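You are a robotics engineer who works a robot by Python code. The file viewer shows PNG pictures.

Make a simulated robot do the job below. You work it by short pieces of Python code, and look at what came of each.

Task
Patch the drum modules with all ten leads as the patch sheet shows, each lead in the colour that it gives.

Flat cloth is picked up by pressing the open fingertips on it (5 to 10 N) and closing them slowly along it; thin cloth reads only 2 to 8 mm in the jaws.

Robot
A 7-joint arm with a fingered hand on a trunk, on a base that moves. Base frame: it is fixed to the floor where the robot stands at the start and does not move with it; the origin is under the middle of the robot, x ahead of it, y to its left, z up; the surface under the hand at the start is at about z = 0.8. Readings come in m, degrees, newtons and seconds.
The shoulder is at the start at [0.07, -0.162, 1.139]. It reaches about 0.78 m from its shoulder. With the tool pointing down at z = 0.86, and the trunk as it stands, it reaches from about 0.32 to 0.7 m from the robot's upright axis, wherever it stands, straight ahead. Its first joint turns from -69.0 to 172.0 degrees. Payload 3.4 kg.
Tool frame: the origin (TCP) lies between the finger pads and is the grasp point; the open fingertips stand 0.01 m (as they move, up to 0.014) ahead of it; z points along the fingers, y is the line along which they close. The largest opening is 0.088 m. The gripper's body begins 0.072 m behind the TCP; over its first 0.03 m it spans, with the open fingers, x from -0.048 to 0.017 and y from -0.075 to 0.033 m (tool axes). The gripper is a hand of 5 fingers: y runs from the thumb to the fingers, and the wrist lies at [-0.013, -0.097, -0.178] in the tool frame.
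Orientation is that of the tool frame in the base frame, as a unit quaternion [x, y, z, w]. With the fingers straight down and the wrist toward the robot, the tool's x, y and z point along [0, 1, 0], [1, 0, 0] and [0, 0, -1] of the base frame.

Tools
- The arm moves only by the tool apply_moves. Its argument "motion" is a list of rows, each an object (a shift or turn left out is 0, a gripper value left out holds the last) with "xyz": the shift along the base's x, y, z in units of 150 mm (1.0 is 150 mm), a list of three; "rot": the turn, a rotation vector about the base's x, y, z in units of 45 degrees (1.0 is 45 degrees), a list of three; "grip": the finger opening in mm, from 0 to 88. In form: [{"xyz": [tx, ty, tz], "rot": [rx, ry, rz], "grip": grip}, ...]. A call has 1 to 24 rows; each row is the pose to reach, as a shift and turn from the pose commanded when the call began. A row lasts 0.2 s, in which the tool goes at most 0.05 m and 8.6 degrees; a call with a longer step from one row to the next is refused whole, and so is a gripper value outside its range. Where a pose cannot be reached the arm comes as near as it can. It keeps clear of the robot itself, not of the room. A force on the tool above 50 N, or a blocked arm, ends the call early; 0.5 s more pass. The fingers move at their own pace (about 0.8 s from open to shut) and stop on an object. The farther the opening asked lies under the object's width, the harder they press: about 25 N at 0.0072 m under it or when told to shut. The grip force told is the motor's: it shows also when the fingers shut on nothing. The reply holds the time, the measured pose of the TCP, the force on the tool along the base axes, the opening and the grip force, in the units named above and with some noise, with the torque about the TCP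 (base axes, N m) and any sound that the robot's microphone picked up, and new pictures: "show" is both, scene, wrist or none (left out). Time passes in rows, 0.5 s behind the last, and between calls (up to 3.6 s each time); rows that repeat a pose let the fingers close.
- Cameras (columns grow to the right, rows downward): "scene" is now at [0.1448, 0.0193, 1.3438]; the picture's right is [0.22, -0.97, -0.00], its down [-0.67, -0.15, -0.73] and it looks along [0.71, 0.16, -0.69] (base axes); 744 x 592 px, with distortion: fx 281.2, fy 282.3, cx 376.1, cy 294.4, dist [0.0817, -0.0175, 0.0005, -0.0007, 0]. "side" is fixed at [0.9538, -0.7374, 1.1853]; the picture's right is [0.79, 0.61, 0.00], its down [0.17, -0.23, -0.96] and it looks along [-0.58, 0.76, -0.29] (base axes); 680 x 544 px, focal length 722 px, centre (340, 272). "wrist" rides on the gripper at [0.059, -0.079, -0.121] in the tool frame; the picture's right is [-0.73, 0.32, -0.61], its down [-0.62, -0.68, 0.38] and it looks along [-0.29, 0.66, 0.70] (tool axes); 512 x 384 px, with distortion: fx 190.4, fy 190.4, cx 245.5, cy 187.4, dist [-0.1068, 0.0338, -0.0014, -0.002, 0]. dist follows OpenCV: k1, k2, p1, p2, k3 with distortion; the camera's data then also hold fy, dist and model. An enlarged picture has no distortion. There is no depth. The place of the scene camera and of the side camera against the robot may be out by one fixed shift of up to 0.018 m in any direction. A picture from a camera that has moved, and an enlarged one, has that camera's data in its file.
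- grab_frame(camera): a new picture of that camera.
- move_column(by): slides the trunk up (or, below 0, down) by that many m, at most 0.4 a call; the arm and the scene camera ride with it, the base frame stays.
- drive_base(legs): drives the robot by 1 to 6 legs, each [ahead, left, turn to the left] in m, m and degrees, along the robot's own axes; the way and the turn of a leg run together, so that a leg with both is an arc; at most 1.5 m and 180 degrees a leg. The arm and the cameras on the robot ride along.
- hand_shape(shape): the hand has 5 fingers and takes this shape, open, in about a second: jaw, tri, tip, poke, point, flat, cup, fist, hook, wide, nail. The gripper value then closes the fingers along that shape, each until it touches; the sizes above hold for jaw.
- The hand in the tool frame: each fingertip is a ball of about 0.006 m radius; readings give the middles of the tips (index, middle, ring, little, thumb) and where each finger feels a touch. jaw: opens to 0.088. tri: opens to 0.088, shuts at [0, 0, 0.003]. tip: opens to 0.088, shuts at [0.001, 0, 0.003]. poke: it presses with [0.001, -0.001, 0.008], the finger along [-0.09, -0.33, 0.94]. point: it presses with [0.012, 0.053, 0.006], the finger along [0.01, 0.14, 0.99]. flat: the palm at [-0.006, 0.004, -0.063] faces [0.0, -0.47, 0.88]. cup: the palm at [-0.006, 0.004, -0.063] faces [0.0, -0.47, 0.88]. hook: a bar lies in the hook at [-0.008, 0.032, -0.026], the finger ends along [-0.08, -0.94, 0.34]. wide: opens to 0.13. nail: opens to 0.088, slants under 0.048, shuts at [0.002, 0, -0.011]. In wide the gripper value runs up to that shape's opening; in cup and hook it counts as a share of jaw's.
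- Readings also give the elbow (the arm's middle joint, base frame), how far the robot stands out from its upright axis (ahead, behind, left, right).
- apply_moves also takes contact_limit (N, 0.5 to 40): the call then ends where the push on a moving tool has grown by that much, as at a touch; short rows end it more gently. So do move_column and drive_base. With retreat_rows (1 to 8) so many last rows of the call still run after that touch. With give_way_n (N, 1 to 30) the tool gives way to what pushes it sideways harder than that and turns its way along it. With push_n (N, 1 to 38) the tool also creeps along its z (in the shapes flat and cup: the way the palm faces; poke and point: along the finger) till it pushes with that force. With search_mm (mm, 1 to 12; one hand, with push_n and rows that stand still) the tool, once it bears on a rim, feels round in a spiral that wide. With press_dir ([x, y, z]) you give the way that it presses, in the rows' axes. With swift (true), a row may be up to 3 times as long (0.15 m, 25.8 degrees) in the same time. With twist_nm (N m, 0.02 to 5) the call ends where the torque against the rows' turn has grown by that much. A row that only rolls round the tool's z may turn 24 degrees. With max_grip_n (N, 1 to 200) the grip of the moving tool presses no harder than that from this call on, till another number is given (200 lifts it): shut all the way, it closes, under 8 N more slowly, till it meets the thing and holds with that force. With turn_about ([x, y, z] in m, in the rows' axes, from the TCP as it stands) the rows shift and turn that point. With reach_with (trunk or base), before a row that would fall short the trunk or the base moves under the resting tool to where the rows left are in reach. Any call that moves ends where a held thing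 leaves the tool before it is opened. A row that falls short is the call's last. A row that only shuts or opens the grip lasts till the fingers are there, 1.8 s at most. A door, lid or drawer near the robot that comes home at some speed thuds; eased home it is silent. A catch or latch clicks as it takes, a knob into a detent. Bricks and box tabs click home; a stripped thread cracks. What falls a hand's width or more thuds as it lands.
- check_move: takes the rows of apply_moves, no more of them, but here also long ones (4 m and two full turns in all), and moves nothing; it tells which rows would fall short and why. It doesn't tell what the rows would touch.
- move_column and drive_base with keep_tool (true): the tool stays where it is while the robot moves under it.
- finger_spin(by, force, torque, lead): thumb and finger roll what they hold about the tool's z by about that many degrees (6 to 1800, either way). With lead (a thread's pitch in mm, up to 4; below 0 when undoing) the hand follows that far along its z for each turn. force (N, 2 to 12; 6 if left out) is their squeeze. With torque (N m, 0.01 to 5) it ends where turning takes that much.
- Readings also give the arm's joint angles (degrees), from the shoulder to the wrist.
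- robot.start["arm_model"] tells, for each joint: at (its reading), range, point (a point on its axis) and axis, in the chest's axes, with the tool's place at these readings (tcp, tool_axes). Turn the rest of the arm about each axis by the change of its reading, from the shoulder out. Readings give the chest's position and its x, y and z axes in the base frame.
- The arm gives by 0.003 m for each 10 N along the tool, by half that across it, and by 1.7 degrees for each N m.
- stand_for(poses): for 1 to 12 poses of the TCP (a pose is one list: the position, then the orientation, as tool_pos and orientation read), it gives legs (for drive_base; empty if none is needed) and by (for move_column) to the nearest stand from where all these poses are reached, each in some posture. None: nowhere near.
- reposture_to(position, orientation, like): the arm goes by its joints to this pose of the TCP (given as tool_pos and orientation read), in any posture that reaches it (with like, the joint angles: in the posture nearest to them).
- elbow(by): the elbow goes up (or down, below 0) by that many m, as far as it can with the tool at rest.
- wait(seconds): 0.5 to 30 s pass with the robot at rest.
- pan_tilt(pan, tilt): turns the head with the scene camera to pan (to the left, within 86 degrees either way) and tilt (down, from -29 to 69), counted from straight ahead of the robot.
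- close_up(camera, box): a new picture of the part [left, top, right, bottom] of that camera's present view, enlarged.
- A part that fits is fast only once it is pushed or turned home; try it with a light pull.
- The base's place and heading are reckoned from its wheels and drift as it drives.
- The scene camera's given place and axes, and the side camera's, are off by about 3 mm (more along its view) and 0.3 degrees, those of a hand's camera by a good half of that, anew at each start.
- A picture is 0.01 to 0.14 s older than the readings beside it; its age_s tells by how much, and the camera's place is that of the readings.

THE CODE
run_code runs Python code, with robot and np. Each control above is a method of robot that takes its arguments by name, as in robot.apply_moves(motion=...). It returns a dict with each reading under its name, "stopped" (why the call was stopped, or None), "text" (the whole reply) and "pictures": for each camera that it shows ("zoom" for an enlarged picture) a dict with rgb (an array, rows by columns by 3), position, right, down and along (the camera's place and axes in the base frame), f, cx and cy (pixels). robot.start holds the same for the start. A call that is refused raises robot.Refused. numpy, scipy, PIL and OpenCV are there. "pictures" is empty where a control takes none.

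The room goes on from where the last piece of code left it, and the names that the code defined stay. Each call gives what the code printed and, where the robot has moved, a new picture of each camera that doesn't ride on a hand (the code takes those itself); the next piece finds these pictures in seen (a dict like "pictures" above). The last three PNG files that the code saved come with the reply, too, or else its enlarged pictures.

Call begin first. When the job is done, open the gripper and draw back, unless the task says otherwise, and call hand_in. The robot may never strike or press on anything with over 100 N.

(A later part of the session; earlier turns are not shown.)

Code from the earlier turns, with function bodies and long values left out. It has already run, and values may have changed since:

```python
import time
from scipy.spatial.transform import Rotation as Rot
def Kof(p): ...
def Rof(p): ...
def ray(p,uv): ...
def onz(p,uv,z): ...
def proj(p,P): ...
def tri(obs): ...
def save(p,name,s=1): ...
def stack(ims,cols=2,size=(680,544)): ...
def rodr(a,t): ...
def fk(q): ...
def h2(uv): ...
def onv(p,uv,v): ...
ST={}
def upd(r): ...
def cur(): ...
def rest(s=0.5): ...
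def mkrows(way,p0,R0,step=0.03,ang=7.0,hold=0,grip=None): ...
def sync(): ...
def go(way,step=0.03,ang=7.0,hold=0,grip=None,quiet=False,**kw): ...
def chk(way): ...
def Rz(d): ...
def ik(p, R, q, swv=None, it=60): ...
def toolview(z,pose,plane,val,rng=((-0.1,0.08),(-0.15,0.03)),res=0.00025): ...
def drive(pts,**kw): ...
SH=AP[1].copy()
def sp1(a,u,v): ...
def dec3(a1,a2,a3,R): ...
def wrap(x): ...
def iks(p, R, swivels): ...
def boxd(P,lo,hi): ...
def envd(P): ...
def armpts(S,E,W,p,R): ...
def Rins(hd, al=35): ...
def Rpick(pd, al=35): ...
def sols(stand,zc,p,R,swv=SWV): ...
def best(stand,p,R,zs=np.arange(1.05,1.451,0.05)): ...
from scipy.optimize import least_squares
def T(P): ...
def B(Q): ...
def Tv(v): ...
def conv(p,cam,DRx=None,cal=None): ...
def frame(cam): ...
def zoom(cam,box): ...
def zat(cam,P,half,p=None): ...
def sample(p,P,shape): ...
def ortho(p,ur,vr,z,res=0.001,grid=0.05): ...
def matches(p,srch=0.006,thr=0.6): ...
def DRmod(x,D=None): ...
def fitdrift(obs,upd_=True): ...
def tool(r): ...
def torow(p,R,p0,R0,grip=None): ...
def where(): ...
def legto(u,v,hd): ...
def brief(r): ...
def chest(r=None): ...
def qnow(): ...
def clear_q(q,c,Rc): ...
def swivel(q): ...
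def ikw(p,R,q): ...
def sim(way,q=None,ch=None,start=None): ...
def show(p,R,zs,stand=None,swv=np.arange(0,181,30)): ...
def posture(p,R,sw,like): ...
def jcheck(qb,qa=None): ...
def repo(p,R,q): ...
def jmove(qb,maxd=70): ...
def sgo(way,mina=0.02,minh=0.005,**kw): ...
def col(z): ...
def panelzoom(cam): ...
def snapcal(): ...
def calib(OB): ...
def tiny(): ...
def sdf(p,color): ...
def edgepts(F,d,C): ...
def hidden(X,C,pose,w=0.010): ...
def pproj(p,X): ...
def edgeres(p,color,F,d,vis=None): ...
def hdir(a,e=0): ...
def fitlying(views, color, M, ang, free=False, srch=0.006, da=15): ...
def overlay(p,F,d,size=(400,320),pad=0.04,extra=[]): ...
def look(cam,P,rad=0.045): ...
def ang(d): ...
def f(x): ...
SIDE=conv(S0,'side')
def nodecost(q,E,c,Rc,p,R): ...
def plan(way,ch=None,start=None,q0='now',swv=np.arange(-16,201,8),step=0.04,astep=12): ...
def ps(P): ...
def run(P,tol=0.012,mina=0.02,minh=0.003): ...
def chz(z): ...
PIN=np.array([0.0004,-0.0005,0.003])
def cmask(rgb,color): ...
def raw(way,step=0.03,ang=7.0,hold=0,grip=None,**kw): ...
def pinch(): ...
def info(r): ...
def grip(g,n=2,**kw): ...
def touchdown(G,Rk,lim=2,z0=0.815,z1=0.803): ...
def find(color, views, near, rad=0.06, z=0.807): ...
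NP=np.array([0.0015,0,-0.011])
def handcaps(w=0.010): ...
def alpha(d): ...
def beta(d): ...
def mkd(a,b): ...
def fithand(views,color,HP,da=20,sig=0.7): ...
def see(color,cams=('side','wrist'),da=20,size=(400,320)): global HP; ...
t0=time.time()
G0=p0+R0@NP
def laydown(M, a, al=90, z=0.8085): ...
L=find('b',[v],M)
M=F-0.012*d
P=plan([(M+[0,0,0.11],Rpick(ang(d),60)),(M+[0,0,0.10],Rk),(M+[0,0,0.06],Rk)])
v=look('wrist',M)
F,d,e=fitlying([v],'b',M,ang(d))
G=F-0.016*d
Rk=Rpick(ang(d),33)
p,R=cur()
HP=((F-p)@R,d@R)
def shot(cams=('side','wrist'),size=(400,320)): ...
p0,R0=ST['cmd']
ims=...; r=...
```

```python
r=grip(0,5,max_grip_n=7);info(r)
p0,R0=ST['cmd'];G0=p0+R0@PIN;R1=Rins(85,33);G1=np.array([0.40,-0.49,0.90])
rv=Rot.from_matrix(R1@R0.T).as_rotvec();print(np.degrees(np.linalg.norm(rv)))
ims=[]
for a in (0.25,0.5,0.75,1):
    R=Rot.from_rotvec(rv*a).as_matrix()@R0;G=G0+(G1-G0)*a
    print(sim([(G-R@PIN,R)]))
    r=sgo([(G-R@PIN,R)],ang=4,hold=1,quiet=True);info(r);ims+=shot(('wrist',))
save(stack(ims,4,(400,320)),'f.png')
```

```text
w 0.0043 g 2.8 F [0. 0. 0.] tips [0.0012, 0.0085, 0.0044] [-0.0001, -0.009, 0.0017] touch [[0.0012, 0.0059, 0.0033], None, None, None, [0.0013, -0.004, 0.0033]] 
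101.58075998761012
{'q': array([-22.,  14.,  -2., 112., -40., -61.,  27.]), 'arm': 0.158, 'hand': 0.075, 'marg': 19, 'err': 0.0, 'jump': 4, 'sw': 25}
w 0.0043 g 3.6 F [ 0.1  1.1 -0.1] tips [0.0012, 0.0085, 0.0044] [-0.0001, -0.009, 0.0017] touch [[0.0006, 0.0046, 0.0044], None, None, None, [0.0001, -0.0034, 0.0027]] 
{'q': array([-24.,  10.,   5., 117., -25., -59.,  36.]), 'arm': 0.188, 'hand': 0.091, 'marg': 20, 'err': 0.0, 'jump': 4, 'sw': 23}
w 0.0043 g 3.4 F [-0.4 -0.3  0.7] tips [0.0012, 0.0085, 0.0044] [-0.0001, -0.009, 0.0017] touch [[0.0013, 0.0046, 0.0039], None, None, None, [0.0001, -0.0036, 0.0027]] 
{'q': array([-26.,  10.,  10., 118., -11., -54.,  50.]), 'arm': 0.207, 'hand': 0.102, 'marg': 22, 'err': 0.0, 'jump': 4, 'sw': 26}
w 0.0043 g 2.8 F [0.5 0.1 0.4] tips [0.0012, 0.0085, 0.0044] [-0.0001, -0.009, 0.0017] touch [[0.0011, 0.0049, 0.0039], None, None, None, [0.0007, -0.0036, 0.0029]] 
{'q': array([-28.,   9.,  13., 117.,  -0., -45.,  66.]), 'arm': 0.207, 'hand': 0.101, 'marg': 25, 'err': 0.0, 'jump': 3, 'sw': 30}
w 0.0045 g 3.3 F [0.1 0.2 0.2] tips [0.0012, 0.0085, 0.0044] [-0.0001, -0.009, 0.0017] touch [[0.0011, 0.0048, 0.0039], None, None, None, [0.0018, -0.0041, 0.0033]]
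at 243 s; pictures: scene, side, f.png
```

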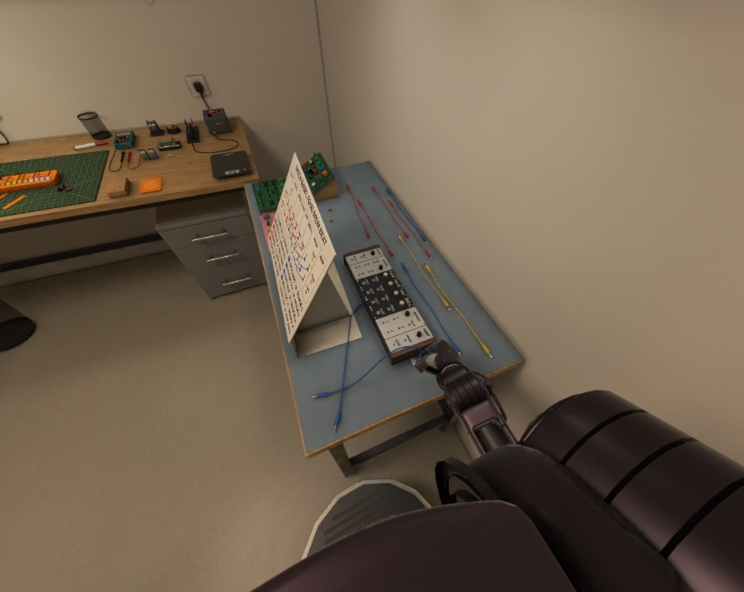

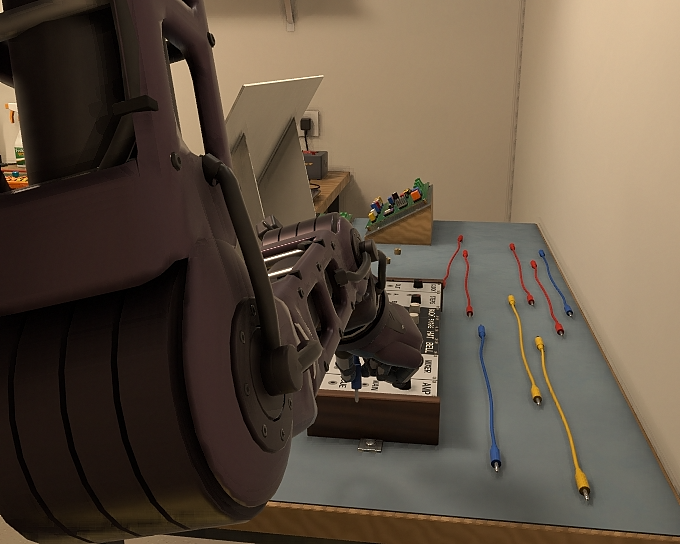

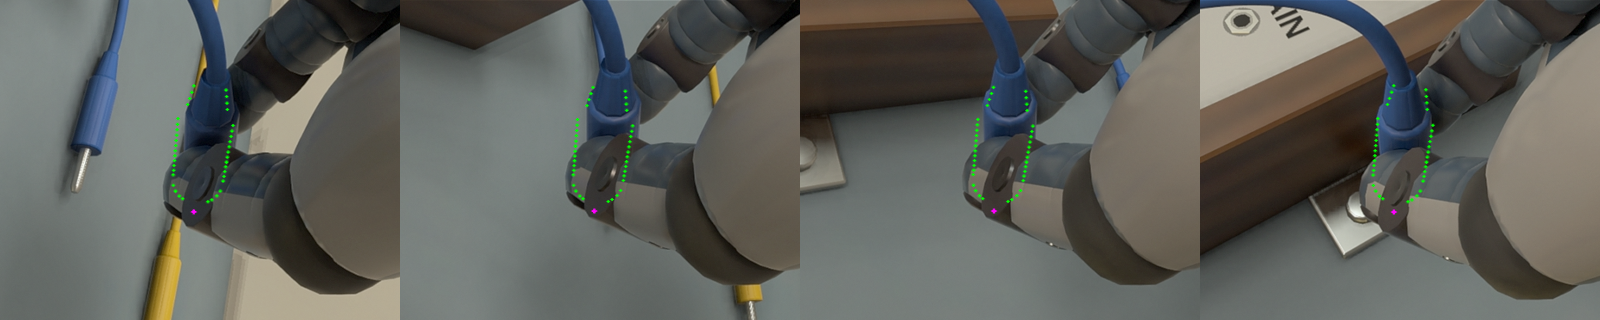

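```python
def los(X,q=None,C=None):
    q=qnow() if q is None else q;c,Rc=chest();p,R,pts,ax=fk(q);C=SIDE['position'] if C is None else C
    P,r=armpts(c+Rc@SH,c+Rc@pts[3],c+Rc@pts[5],c+Rc@p,Rc@R);P,r=P[:17],r[:17]
    v=(X-C)/np.linalg.norm(X-C);return (np.linalg.norm(np.cross(P-C,v),axis=1)-r).min()
r=upd(robot.elbow(by=0.12));brief(r);print(swivel(qnow()),los(pinch()))
vs=[]
for hd in (60,110,85):
    R=Rins(hd,33);G=np.array([0.39,-0.40,0.915])
    r=sgo([(G-R@PIN,R)],ang=5,step=0.02,hold=2);info(r);print(los(G))
    vs.append(look('side',G-[0,0,0.008],0.04))
vs.append(look('wrist',G,0.04));vs.append(look('scene',G,0.04))
save(stack([overlay(v,v['pose'][0]+v['pose'][1]@HP[0],v['pose'][1]@HP[1],(500,400),0.035) for v in vs],3,(500,400)),'f.png')
```

```text
t=245 tcp [ 0.4017 -0.4912  0.9014] F [ 0.3  0.9 -0.5] w 0.0058 g 3.8 elb [ 0.568 -0.757  1.186] q [-3, 63, -56, 118, -23, -63, 152] 
104.57413898709045 0.030528408758826106
t=247 tcp [ 0.3902 -0.402   0.9168] F [-0.7  1.2 -0.1] w 0.0051 g 2.8 elb [ 0.446 -0.754  1.074] q [-2, 30, -25, 108, -21, -81, 126] 
w 0.0051 g 2.8 F [-0.7  1.2 -0.1] tips [0.0012, 0.0085, 0.0044] [-0.0006, -0.0072, 0.0012] touch [[0.0007, 0.0054, 0.0052], None, None, None, [0.0011, -0.0034, 0.0039]] 
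-0.028142344829658307
t=250 tcp [ 0.3922 -0.4021  0.9168] F [-0.  -0.2  0.3] w 0.0052 g 3.5 elb [ 0.55  -0.749  1.168] q [-3, 57, -31, 104, 9, -32, 98] 
w 0.0052 g 3.5 F [-0.  -0.2  0.3] tips [0.0012, 0.0085, 0.0044] [0.0004, -0.0083, 0.0023] touch [[0.0022, 0.0051, 0.0052], None, None, None, [0.002, -0.004, 0.0032]] 
0.04377289575418847
!! clock: 252.2
tool_pos: [0.5189, -0.1529, 0.9152]
orientation: [0.186, 0.941, 0.051, -0.278]
force: [0.3, 0.1, -0.7]
mean force: [0.3, -0.26, -0.15]
wrist_torque: [0.0, 0.02, -0.01]
grip_width: 0.0
grasp_force: 4.8
shape: tip
fingertips: [[0.0009, 0.005, 0.0037], [-0.0065, -0.0036, -0.0397], [-0.0193, -0.0063, -0.0469], [-0.031, -0.0071, -0.0526], [-0.0001, -0.0046, 0.0036]]
joint angles: [-7.4, 41.6, -22.2, 109.6, -7.6, -57.1, 111.6]
elbow: [0.8042, -0.4136, 1.1076]
joints allow a turn about the tool's z of: [30.0, -330.0]
trunk travel left (down, up): [-0.832, 0.108]
robot x, y, heading: [0.5392, -0.6643, 123.9]
stands out: [0.454, 0.261, 0.261, 0.437]
chest position: [0.5432, -0.6665, 1.3451]
chest axes: [[-0.5567, 0.8307, 0.0001], [-0.8307, -0.5567, 0.0019], [0.0016, 0.001, 1.0]]
head pan, tilt: [-24.9, 52.1]
stopped in row 8: the held thing left the tool; the commanded pose is now the measured one
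Traceback (most recent call last):
  File "code44", line 10, in <module>
    r=sgo([(G-R@PIN,R)],ang=5,step=0.02,hold=2);info(r);print(los(G))
  File "code24", line 9, in sgo
    if r['stopped'] or np.linalg.norm(cur()[0]-way[-1][0])>0.008: raise RuntimeError('stopped short')
                                                                  ^^^^^^^^^^^^^^^^^^^^^^^^^^^^^^^^^^^
RuntimeError: stopped short
at 252 s; pictures: scene, side, 331_zoom.png, 334_zoom.png
```

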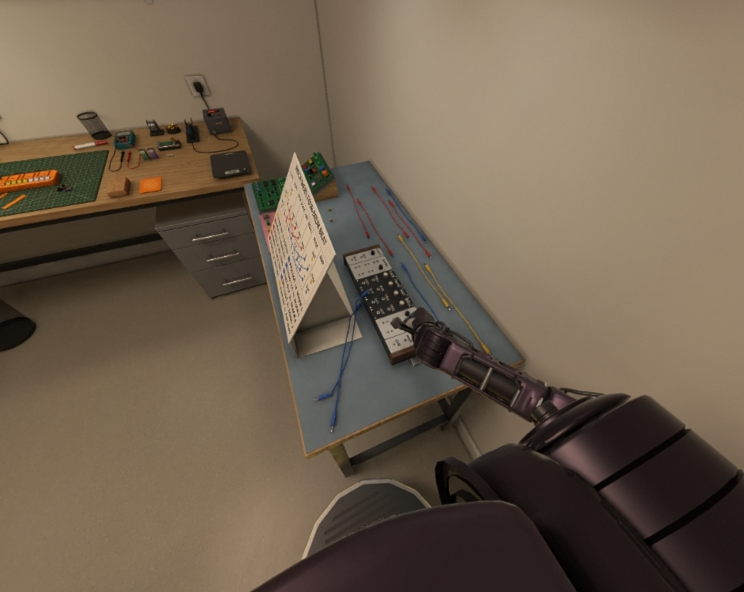

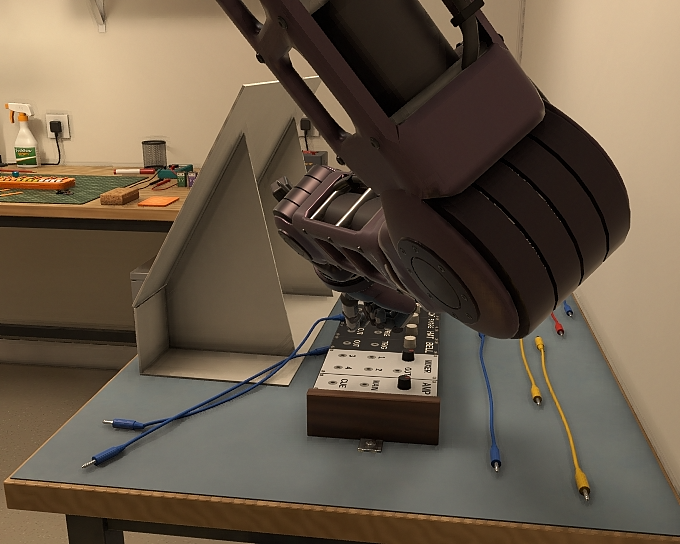

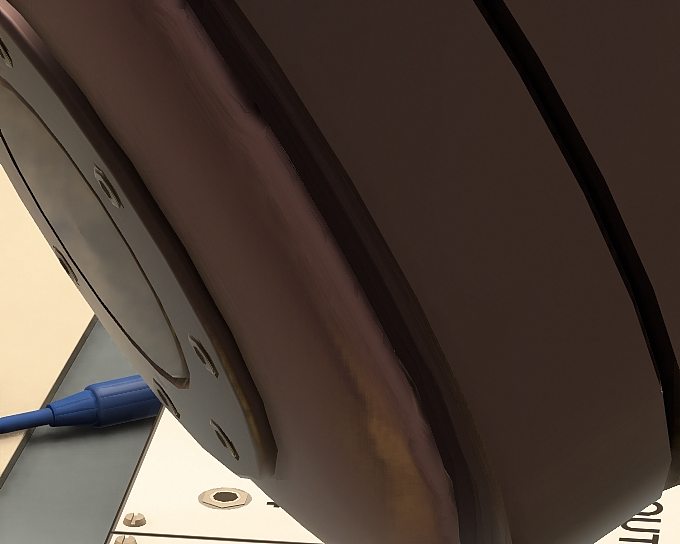

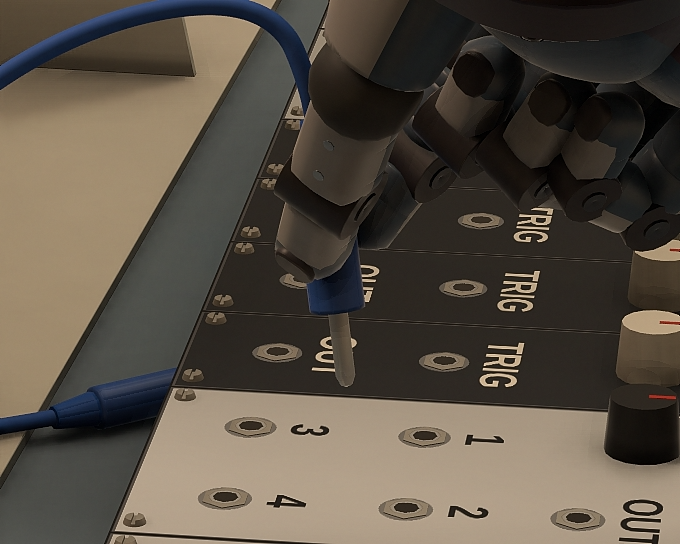

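```python
p,R=ST['cmd']
sgo([(np.array([0.47,-0.40,0.98]),Rins(85,20))],grip=22)
a=zat('scene',[0.27,-0.37,0.82],85);b=look('wrist',[0.35,-0.27,0.85],0.09)
save(stack([a,b],2,(744,592)),'f.png')
```

```text
t=254 tcp [ 0.4687 -0.4     0.9805] F [-0.2 -0.3 -0.3] w 0.0225 g 0.0 elb [ 0.576 -0.747  1.203] q [-4, 64, -20, 114, 18, -58, 96]
at 254 s; pictures: scene, side, f.png
```

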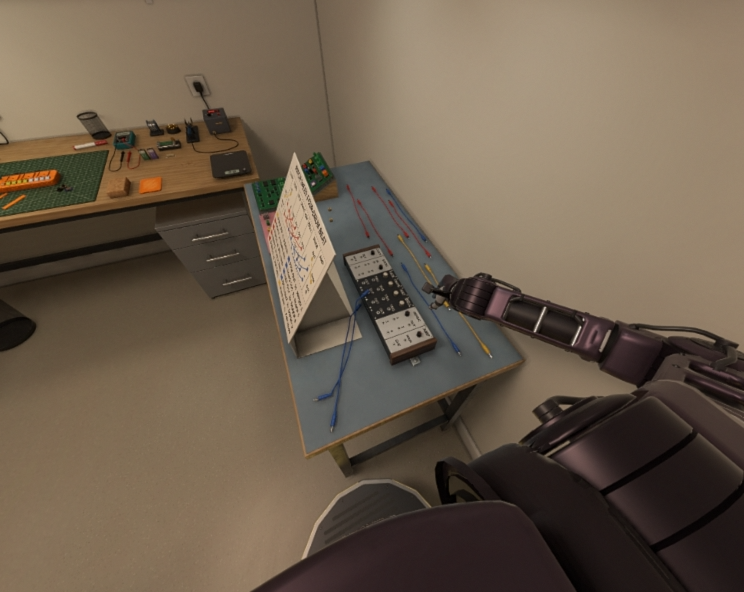

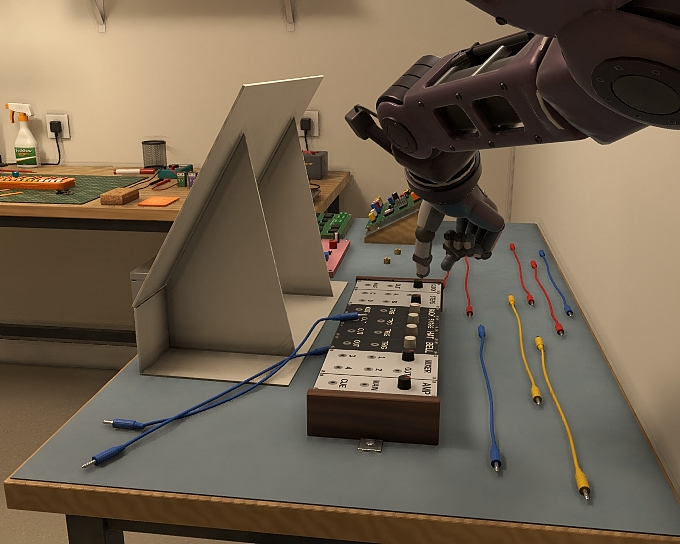

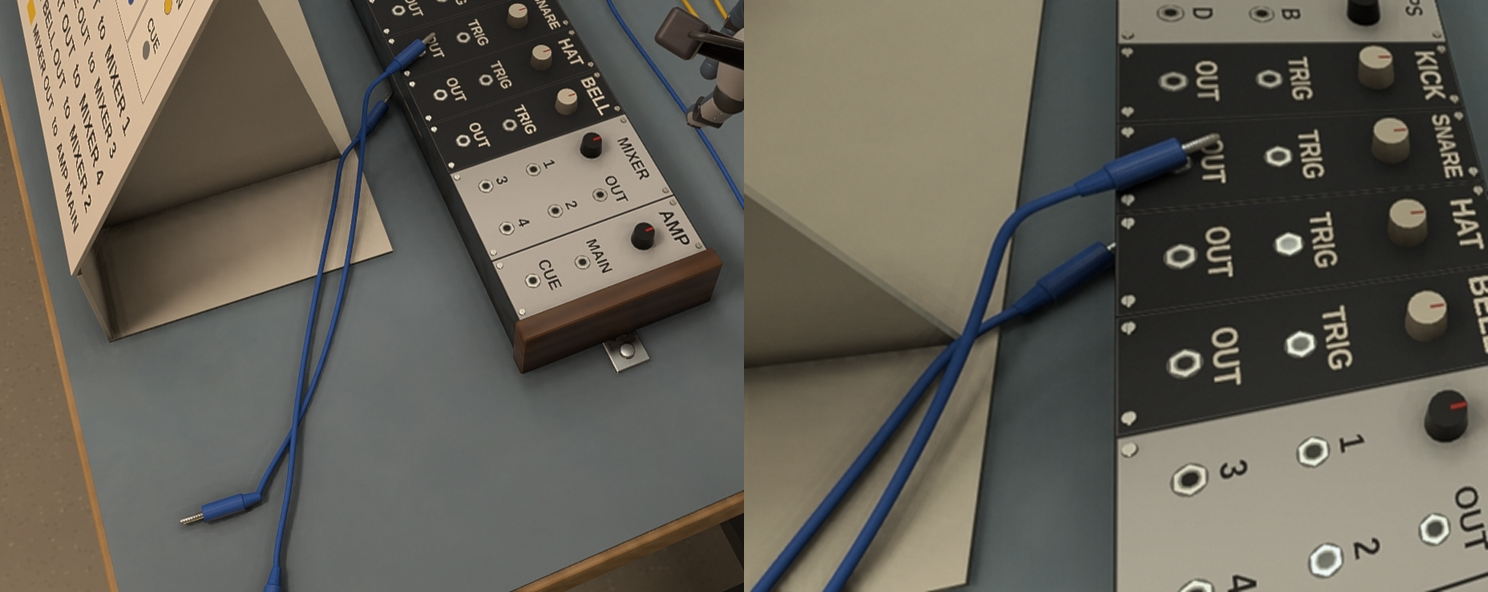

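```python
def shape(s,g):
    if ST['r']['shape']!=s: upd(robot.hand_shape(shape=s))
    return grip(g,4)
def locate(color,M,cam='wrist',z=None,rad=0.04):
    z=M[2] if z is None else z
    v=look(cam,M,rad+0.01);L=find(color,[v],np.array(M),rad,z);assert L,'no plug found'
    F,d,e=L[0];print('plug mid',F-0.012*d,'ang %.1f err %.2f'%(ang(d),e));return F,d,e,v
def nailgrab(F,d,s=1,back=0.014,force=5,op=21):
    global HP
    Rk=Rpick(ang(d),90*s);G=F-back*d;z=G[2]
    G[2]=z+0.03;sgo([(G-Rk@NP,Rk)],quiet=True,grip=op)
    G[2]=z+0.009;sgo([(G-Rk@NP,Rk)],step=0.012,quiet=True,minh=-0.003)
    G[2]=z-0.005;r=raw([(G-Rk@NP,Rk)],step=0.0012,contact_limit=3);print('touch',(cur()[0]+Rk@NP).round(4),bool(r['stopped']))
    r=grip(0,6,max_grip_n=force,push_n=3)
    p,R=cur();HP=((F-p)@R,d@R)
    r=raw([(p+[0,0,0.024],R)],step=0.008,hold=1);info(r)
    assert r['grip_width']>0.001 and not r['stopped'],'lost'
    return r
M=np.array([0.358,-0.215,0.854]);F,d,e,v=locate('b',M);ims=[overlay(v,F,d)]
M=F-0.012*d;Rk=Rpick(ang(d),90)
P=plan([(M+[0,0,0.08]-Rk@NP,Rk)]);print(ps(P));run(P);shape('nail',21);rest()
F,d,e,v=locate('b',M);ims+=[overlay(v,F,d)]
save(stack(ims,2,(400,320)),'f.png')
```

```text
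plug mid [ 0.3568 -0.2204  0.854 ] ang 25.7 err 0.17
{'ok': True, 'cost': 4.1, 'arm': 0.093, 'hand': 0.083, 'self': 0.113, 'marg': 26, 'jump': 22, 'q0': array([  2.,  56., -19., 107.,  23., -55.,  74.]), 'q1': array([ 43.,  24., -26.,  46.,  53., -50., -30.])}
t=259 tcp [ 0.3577 -0.2198  0.922 ] F [-0.7  0.3 -0.1] w 0.0225 g 0.0 elb [ 0.407 -0.561  1.152] q [42, 24, -24, 47, 51, -50, -30] 
plug mid [ 0.3566 -0.218   0.854 ] ang 25.6 err 0.16
at 263 s; pictures: scene, side, f.png
```

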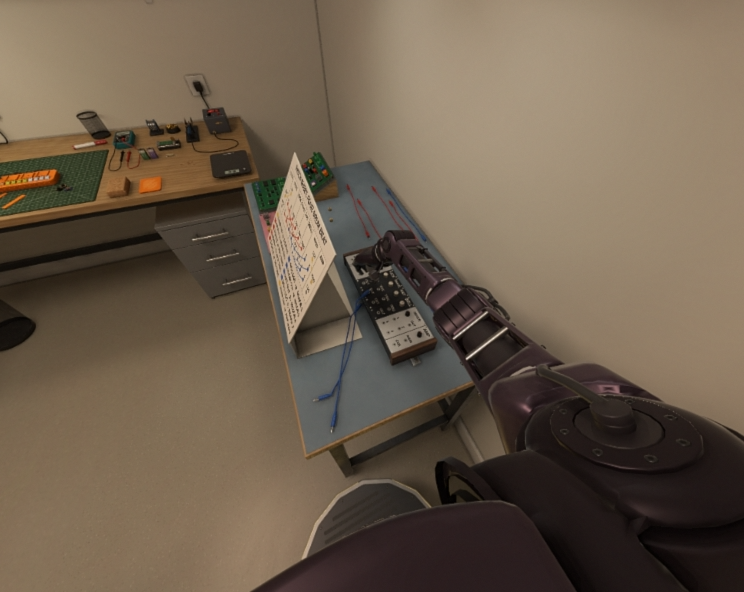

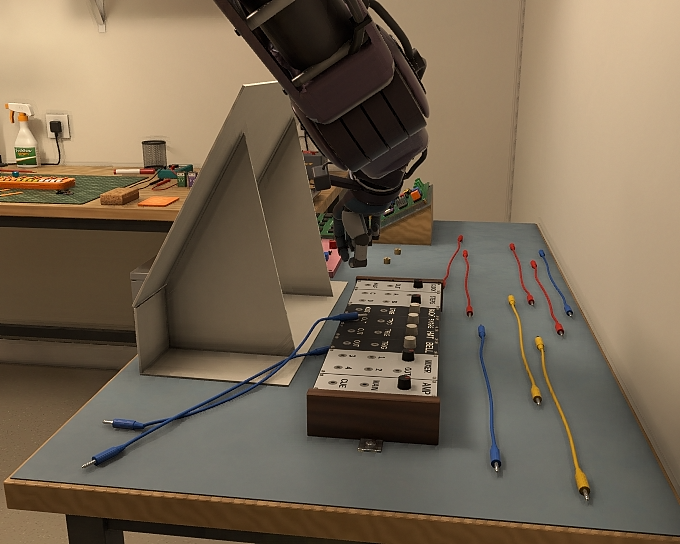

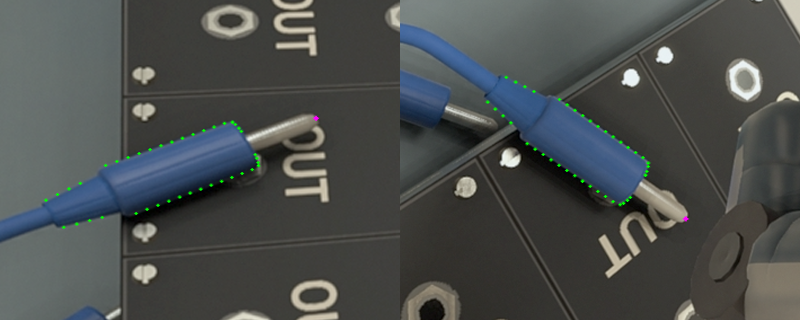

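```python
r=nailgrab(F,d,back=0.012)
ims=shot(('wrist',))
p,R=ST['cmd']
P=plan([(p+[0,0,0.02],R),(np.array([0.38,-0.36,0.89]),Rpick(15,90)),(np.array([0.40,-0.50,0.87]),Rpick(0,90))]);print(ps(P))
r=sgo([(p+[0,0,0.02],R),(np.array([0.38,-0.36,0.89]),Rpick(15,90)),(np.array([0.40,-0.50,0.87]),Rpick(0,90))],step=0.02,ang=4);info(r)
ims+=shot(('wrist',))
p0,R0=ST['cmd'];G0=p0+R0@NP
for a in (-35,25,-35,25,0):
    R=Rot.from_rotvec([np.radians(a),0,0]).as_matrix()@R0
    r=sgo([(G0-R@NP,R)],ang=5,hold=1,quiet=True);info(r)
    if a!=0: ims+=shot(('wrist',))
save(stack(ims,3,(400,320)),'f.png')
```

```text
Traceback (most recent call last):
  File "code47", line 2, in <module>
    r=nailgrab(F,d,back=0.012)
  File "code46", line 12, in nailgrab
    G[2]=z+0.03;sgo([(G-Rk@NP,Rk)],quiet=True,grip=op)
                ~~~^^^^^^^^^^^^^^^^^^^^^^^^^^^^^^^^^^^
  File "code24", line 5, in sgo
    raise RuntimeError('unsafe path %s'%s)
RuntimeError: unsafe path {'q': array([ 49.,  17., -25.,  19.,  62., -39., -51.]), 'arm': 0.117, 'hand': 0.061, 'marg': 17, 'err': 0.0023, 'jump': 17, 'sw': 35}
at 263 s; pictures: none, as the robot has not moved
```

```python
def colk(z):
    c=ST['cmd'];r=upd(robot.move_column(by=float(z-chest()[0][2]),keep_tool=True));sync()
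    if r['stopped'] or np.linalg.norm(cur()[0]-c[0])>0.006: print(r['text'])
    return r
r=colk(1.28);brief(r)
F,d,e,v=locate('b',M)
r=nailgrab(F,d,back=0.012)
ims=shot(('wrist',))
p,R=ST['cmd']
r=sgo([(p+[0,0,0.02],R),(np.array([0.38,-0.36,0.89]),Rpick(15,90)),(np.array([0.40,-0.49,0.875]),Rpick(0,90))],step=0.02,ang=4);info(r)
ims+=shot(('wrist',))
colk(1.35)
p0,R0=ST['cmd'];G0=p0+R0@NP
for a in (-25,25,-25,25,0):
    R=Rot.from_rotvec([np.radians(a),0,0]).as_matrix()@R0
    r=sgo([(G0-R@NP,R)],ang=5,hold=1,quiet=True);info(r)
    if a!=0: ims+=shot(('wrist',))
save(stack(ims,3,(400,320)),'f.png')
```

```text
t=264 tcp [ 0.3584 -0.2195  0.9232] F [-0.4 -0.6 -0. ] w 0.0211 g 0.1 elb [ 0.429 -0.567  1.095] q [43, 29, -26, 62, 50, -61, -19] 
plug mid [ 0.3567 -0.218   0.854 ] ang 25.4 err 0.16
touch [ 0.3556 -0.2176  0.8566] True
w 0.0050 g 4.6 F [-0.6  0.1  0.7] tips [0.0032, 0.0055, -0.0111] [0.0023, -0.0127, -0.012] touch [[0.0033, 0.0014, -0.0107], None, None, None, [0.0016, -0.0066, -0.0105]] 
t=276 tcp [ 0.4008 -0.4933  0.8747] F [-0.5  0.1 -0. ] w 0.0050 g 5.2 elb [ 0.509 -0.835  1.055] q [-24, 41, 0, 125, 20, -61, 29] 
w 0.0050 g 5.2 F [-0.5  0.1 -0. ] tips [0.0032, 0.0055, -0.0111] [0.0023, -0.0127, -0.012] touch [[0.0032, 0.0017, -0.0102], None, None, None, [0.0019, -0.0068, -0.0107]] 
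w 0.0042 g 5.0 F [-0.1  0.5  0.1] tips [0.003, 0.0071, -0.0095] [0.002, -0.0109, -0.0121] touch [[0.0036, 0.003, -0.0084], None, None, None, [0.0021, -0.0065, -0.0097]] 
w 0.0032 g 4.6 F [-0.2  0.1 -0.1] tips [0.0031, 0.0059, -0.0108] [0.0019, -0.0111, -0.0115] touch [[0.0021, 0.0021, -0.0083], None, None, None, [0.0021, -0.007, -0.01]] 
w 0.0030 g 5.2 F [ 0.1  0.2 -0.1] tips [0.0031, 0.0059, -0.0108] [0.0019, -0.0111, -0.0115] touch [[0.0023, 0.0017, -0.0089], None, None, None, [0.0016, -0.0075, -0.0088]] 
w 0.0027 g 5.1 F [ 0.2  0.3 -0.3] tips [0.003, 0.0045, -0.0107] [0.0019, -0.0111, -0.0115] touch [[0.002, 0.0022, -0.0066], None, None, None, [-0.0002, -0.0071, -0.0074]] 
w 0.0026 g 5.0 F [ 0.4  0.5 -0.2] tips [0.0026, 0.0052, -0.0107] [0.0019, -0.0111, -0.0115] touch [[0.0009, 0.0018, -0.0066], None, None, None, [0.0006, -0.0073, -0.0072]]
at 290 s; pictures: scene, side, f.png
```

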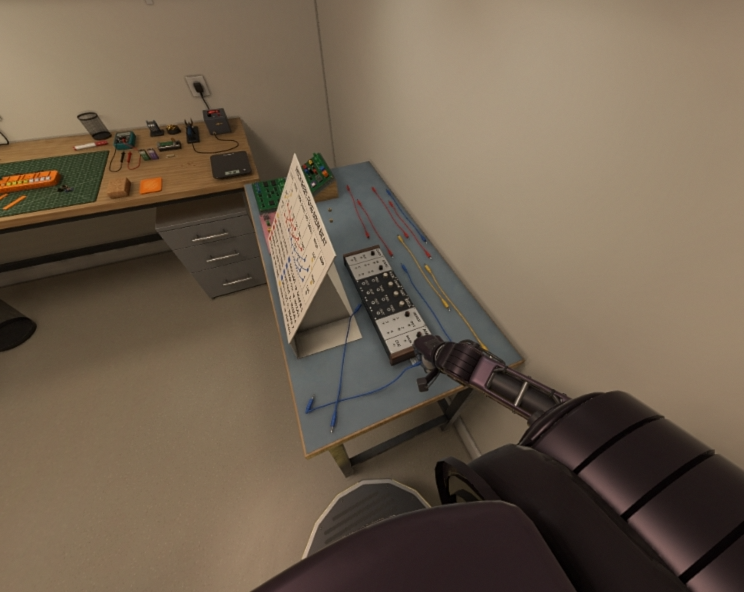

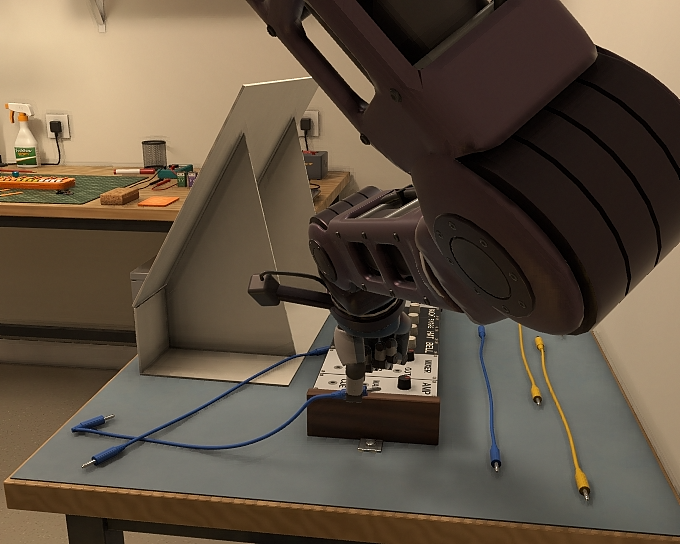

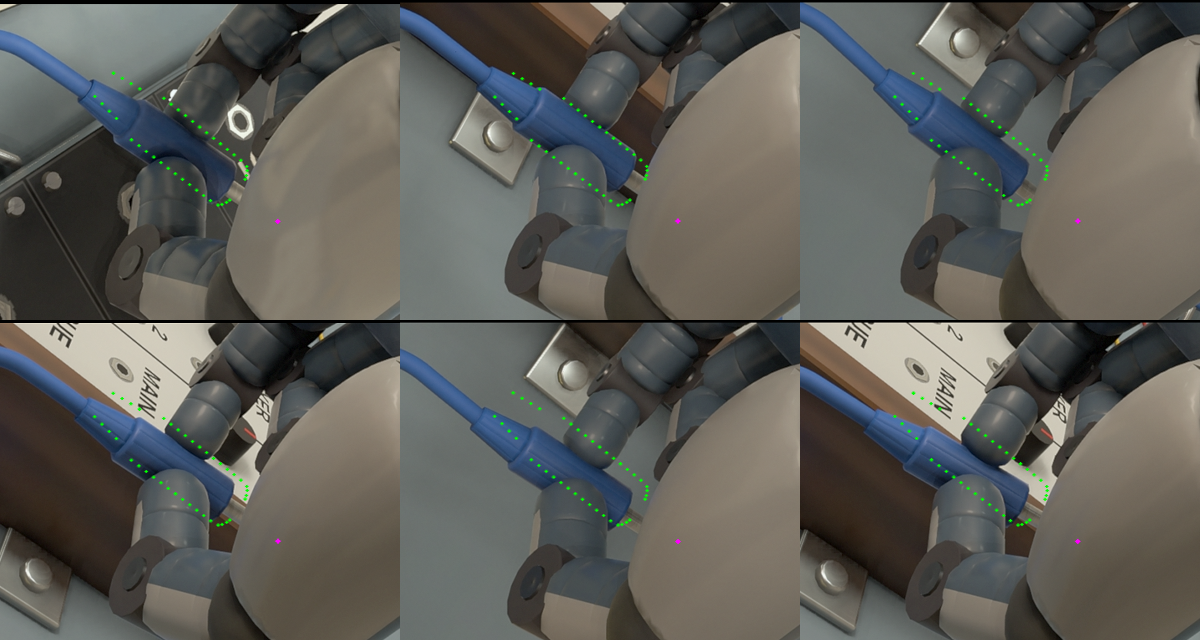

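```python
sgo([(np.array([0.46,-0.52,0.85]),Rpick(-3,90))],ang=5)
laydown((0.475,-0.52),-3)
p,R=ST['cmd'];sgo([(p+[0,0,0.04],R)])
a=zoom('side',[60,395,173,485]);b=zat('scene',[0.14,-0.47,0.807],62)
save(stack([a,b],2,(680,544)),'f.png')
```

```text
t=291 tcp [ 0.4616 -0.521   0.8514] F [ 1.4  0.1 -0.7] w 0.0026 g 4.9 elb [ 0.531 -0.841  1.151] q [-28, 48, -9, 105, 12, -36, 42] 
t=297 tcp [ 0.4762 -0.5219  0.8504] F [ 0.9 -0.5 -0.1] w 0.0225 g 0.1 elb [ 0.539 -0.839  1.157] q [-29, 50, -8, 103, 15, -34, 41] 
t=298 tcp [ 0.4769 -0.5205  0.8904] F [ 0.3  0.1 -0.8] w 0.0225 g 0.0 elb [ 0.555 -0.843  1.182] q [-33, 54, -3, 112, 17, -39, 43]
at 298 s; pictures: scene, side, f.png
```

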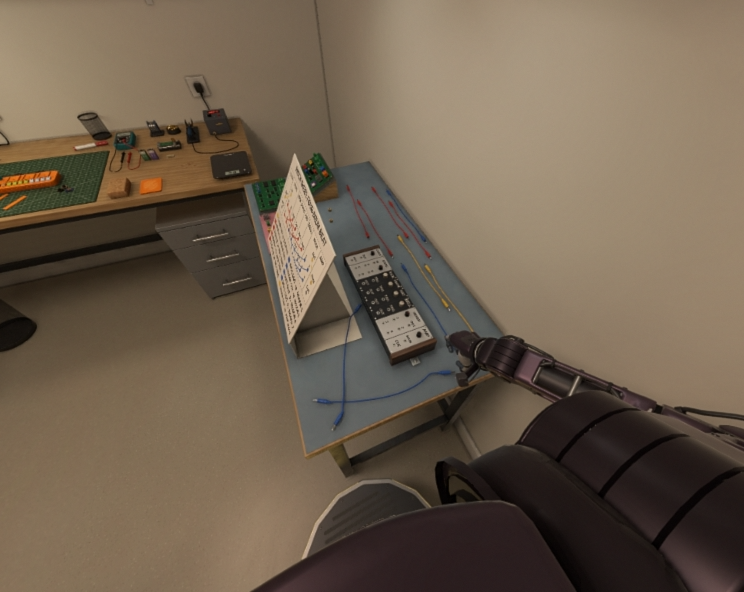

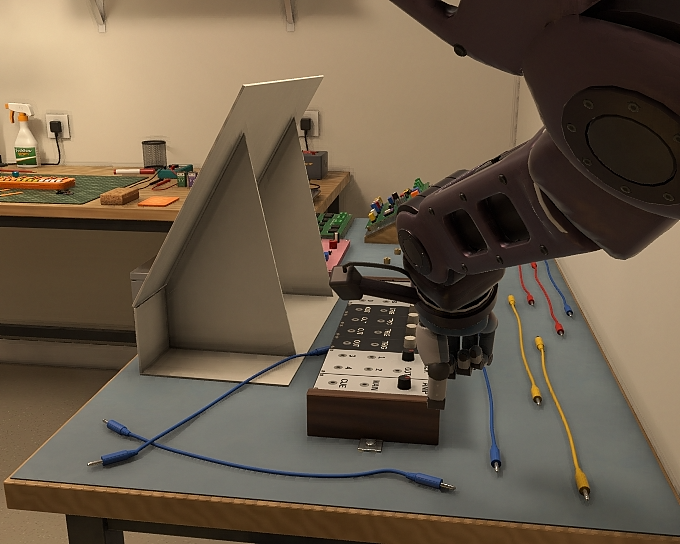

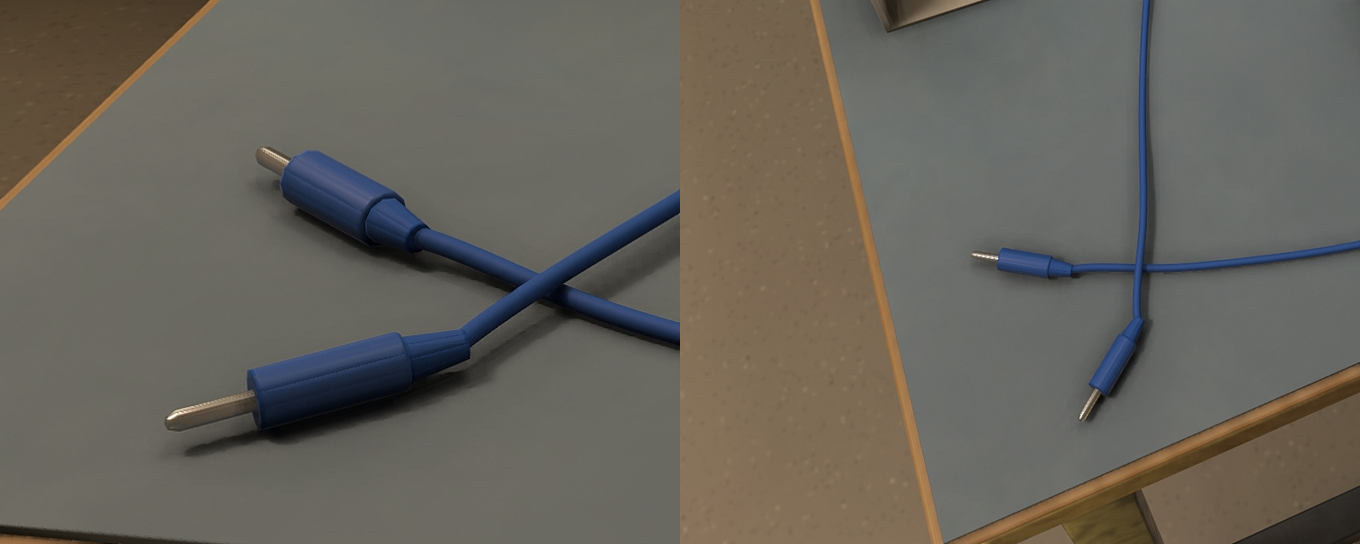

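```python
shape('tip',22)
F,d,e,v=locate('b',[0.478,-0.52,0.807])
M=F-0.012*d;Rk=Rpick(ang(d),33)
P=plan([(M+[0,0,0.11],Rpick(ang(d),60)),(M+[0,0,0.10],Rk),(M+[0,0,0.06],Rk)]);print(ps(P));run(P,tol=0.02);rest()
F,d,e,v=locate('b',M)
G=F-0.015*d;Rk=Rpick(ang(d),33)
r=touchdown(G,Rk,lim=1.5)
p,R=ST['cmd'];r=raw([(p+[0,0,0.0004],R)],hold=1);info(r)
r=grip(0,8,max_grip_n=7);info(r)
p,R=cur();HP=((F-p)@R,d@R)
def hoff(n=3,al=33):
    h=np.array([np.cos(np.radians(al)),0,np.sin(np.radians(al))]);a=[];b=[];g=[]
    for i in range(n):
        r=rest(0.5);t=r.get('touch')
        if not t or t[0] is None or t[4] is None: print('no touch',t);return
        a.append([np.array(t[0])@h,np.array(t[4])@h]);b.append([np.array(r['fingertips'][0])@h,np.array(r['fingertips'][4])@h]);g.append(r['grasp_force'])
    print('t=%.0f touch h'%r['clock'],(np.mean(a,0)*1e3).round(1),'tips h',(np.mean(b,0)*1e3).round(1),'w %.4f g %.1f'%(r['grip_width'],np.mean(g)))
p0,R0=ST['cmd'];r=raw([(p0+[0,0,0.03],R0)],step=0.008,hold=1);hoff();ims=shot(('wrist',))
grip(0,5,max_grip_n=12);hoff();ims+=shot(('wrist',))
rest(15);hoff();ims+=shot(('wrist',))
p0,R0=ST['cmd']
go([(p0+[-0.03,-0.02,0.03],R0),(p0+[0.02,0,0.0],R0)]*2+[(p0,R0)],quiet=True);hoff();ims+=shot(('wrist',))
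save(stack(ims,4,(400,320)),'f.png')
```

```text
plug mid [ 0.4707 -0.5184  0.807 ] ang -19.0 err 0.19
{'ok': True, 'cost': 7.7, 'arm': 0.127, 'hand': 0.048, 'self': 0.047, 'marg': 1, 'jump': 18, 'q0': array([-30.,  43.,  -0., 117.,   7., -56.,  38.]), 'q1': array([-12.,  10.,  -9.,  94., -58., -76.,  26.])}
t=304 tcp [ 0.4702 -0.5189  0.8661] F [0.2 0.1 0.6] w 0.0204 g 0.1 elb [ 0.35  -0.813  1.047] q [-12, 9, -8, 94, -58, -76, 26] 
plug mid [ 0.4728 -0.5176  0.807 ] ang -19.1 err 0.27
touch at [ 0.4697 -0.5163  0.8096] [1.2 0.6 2. ] True
w 0.0201 g 1.2 F [-0.5 -0.6  1.2] tips [0.0011, 0.0128, 0.0021] [0.0008, -0.0126, 0.001] touch [[0.003, 0.0145, 0.0091], None, None, None, None] 
w 0.0141 g 7.1 F [0.2 0.7 2.3] tips [0.0005, 0.0102, 0.0024] [0.0005, -0.0076, 0.0009] touch [[0.0017, 0.0084, 0.005], None, None, None, [0.0005, -0.0039, 0.0025]] 
t=314 touch h [2.5 2.4] tips h [2.4 2.1] w 0.0107 g 3.2
t=317 touch h [2.5 1.1] tips h [2.4 1. ] w 0.0111 g 5.2
t=333 touch h [2.4 2.2] tips h [3.  1.3] w 0.0095 g 5.5
t=338 touch h [2.5 2.5] tips h [3.  1.1] w 0.0089 g 5.5
at 338 s; pictures: scene, side, f.png
```

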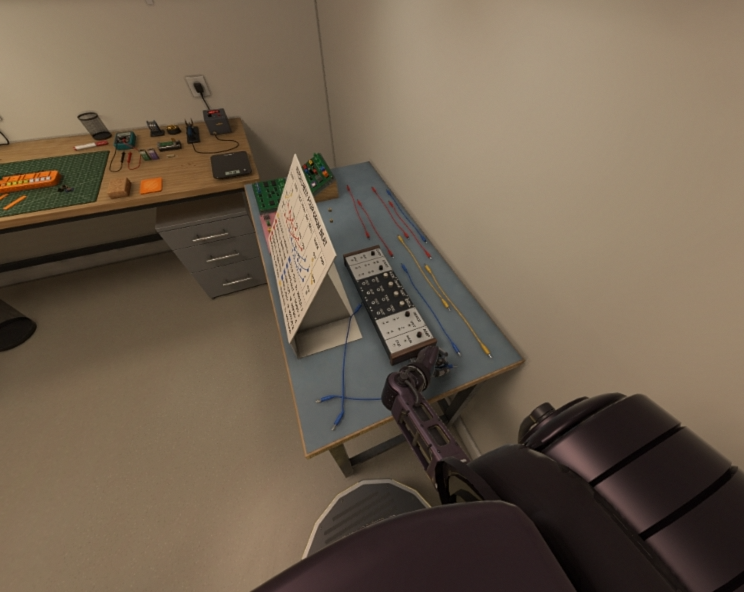

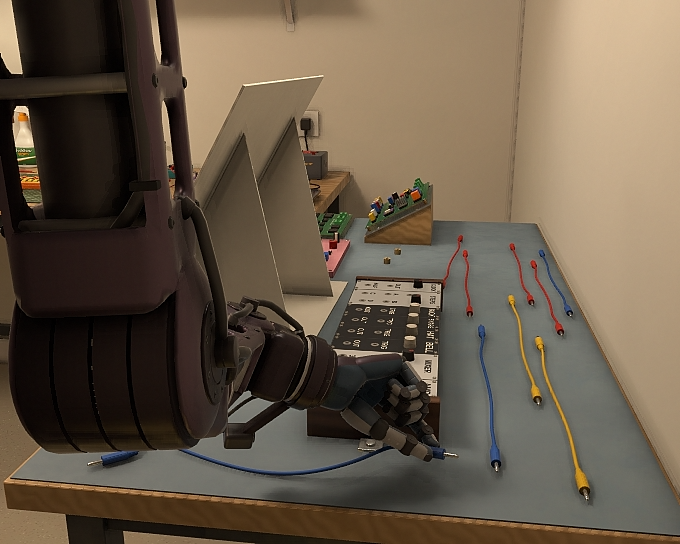

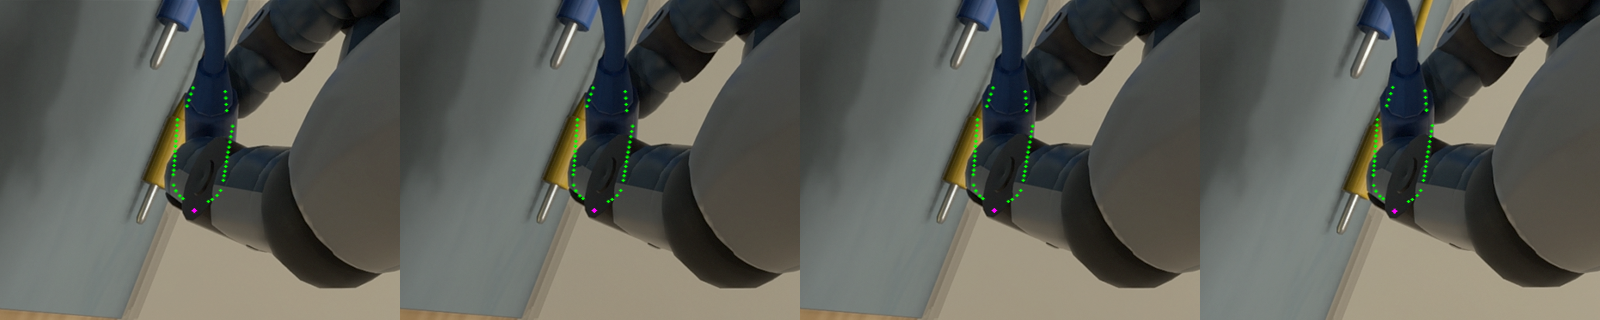

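```python
def turnto(G1,R1,n=1,P=PIN,**kw):
    p0,R0=ST['cmd'];G0=p0+R0@P;rv=Rot.from_matrix(R1@R0.T).as_rotvec();m=max(1,int(np.degrees(np.linalg.norm(rv))/20));way=[]
    for a in np.linspace(0,1,m+1)[1:]:
        R=Rot.from_rotvec(rv*a).as_matrix()@R0;way.append((G0+(np.array(G1)-G0)*a-R@P,R))
    return way
p0,R0=ST['cmd']
sgo([(p0+[0,0,0.03],R0)],quiet=True)
sgo(turnto([0.40,-0.505,0.885],Rins(105,33)),ang=5,quiet=True);hoff();ims=shot(('wrist',))
for hd in (80,105,80,105):
    sgo(turnto([0.40,-0.505,0.885],Rins(hd,33)),ang=5,quiet=True);hoff(2);ims+=shot(('wrist',))
ims+=shot(('side',))
save(stack(ims,3,(400,320)),'f.png')
```

```text
t=345 touch h [3.6 3. ] tips h [3.  1.1] w 0.0100 g 5.4
!! clock: 346.7
tool_pos: [0.5833, -0.2368, 0.8827]
orientation: [0.109, 0.953, 0.03, -0.281]
force: [-0.4, 0.2, 0.4]
wrist_torque: [0.0, 0.0, -0.02]
grip_width: 0.0002
grasp_force: 3.4
shape: tip
fingertips: [[0.0012, 0.0054, 0.0041], [-0.0068, -0.0028, -0.04], [-0.0215, -0.0063, -0.0468], [-0.0308, -0.0072, -0.0523], [0.0006, -0.0052, 0.002]]
joint angles: [-33.6, 28.5, 0.6, 113.4, -3.8, -35.3, 85.6]
elbow: [0.8314, -0.542, 1.1063]
joints allow a turn about the tool's z of: [50.0, -310.0]
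trunk travel left (down, up): [-0.836, 0.104]
robot x, y, heading: [0.5391, -0.6643, 123.9]
stands out: [0.35, 0.261, 0.261, 0.378]
chest position: [0.5435, -0.6659, 1.3492]
chest axes: [[-0.5567, 0.8307, 0.0005], [-0.8307, -0.5567, 0.0026], [0.0025, 0.0011, 1.0]]
head pan, tilt: [-24.9, 52.1]
stopped in row 4: the held thing left the tool; the commanded pose is now the measured one
Traceback (most recent call last):
  File "code51", line 11, in <module>
    sgo(turnto([0.40,-0.505,0.885],Rins(hd,33)),ang=5,quiet=True);hoff(2);ims+=shot(('wrist',))
    ~~~^^^^^^^^^^^^^^^^^^^^^^^^^^^^^^^^^^^^^^^^^^^^^^^^^^^^^^^^^^
  File "code24", line 9, in sgo
    if r['stopped'] or np.linalg.norm(cur()[0]-way[-1][0])>0.008: raise RuntimeError('stopped short')
                                                                  ^^^^^^^^^^^^^^^^^^^^^^^^^^^^^^^^^^^
RuntimeError: stopped short
at 347 s; pictures: scene, side, 452_zoom.png
```

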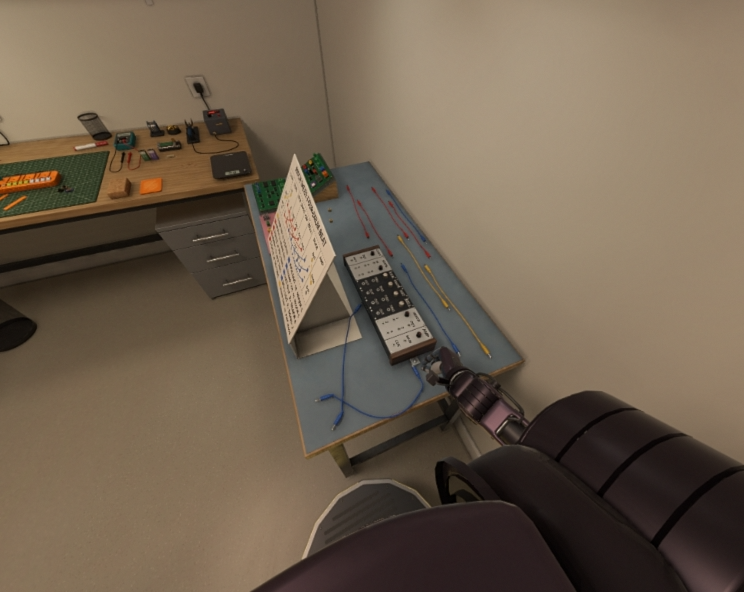

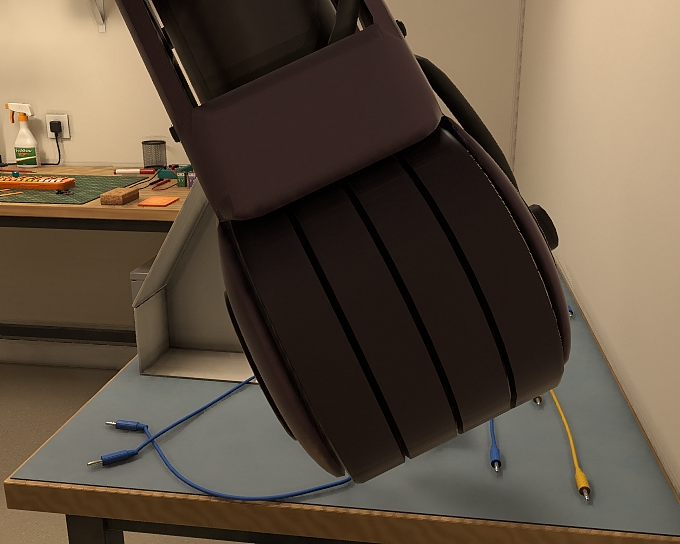

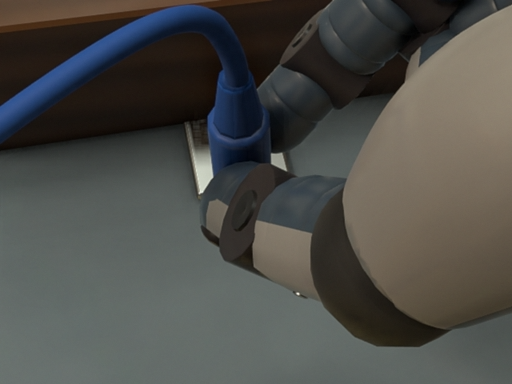

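```python
grip(22)
sgo([(np.array([0.47,-0.47,0.95]),Rpick(20,90))])
a=zat('scene',[0.3,-0.48,0.807],75);b=look('wrist',[0.39,-0.48,0.807],0.08)
save(stack([a,b],2,(680,544)),'f.png')
```

```text
t=351 tcp [ 0.4699 -0.4699  0.95  ] F [-0.6 -0.1  0.1] w 0.0234 g 0.1 elb [ 0.604 -0.745  1.288] q [-2, 82, -40, 110, 40, -20, 34]
at 351 s; pictures: scene, side, f.png
```

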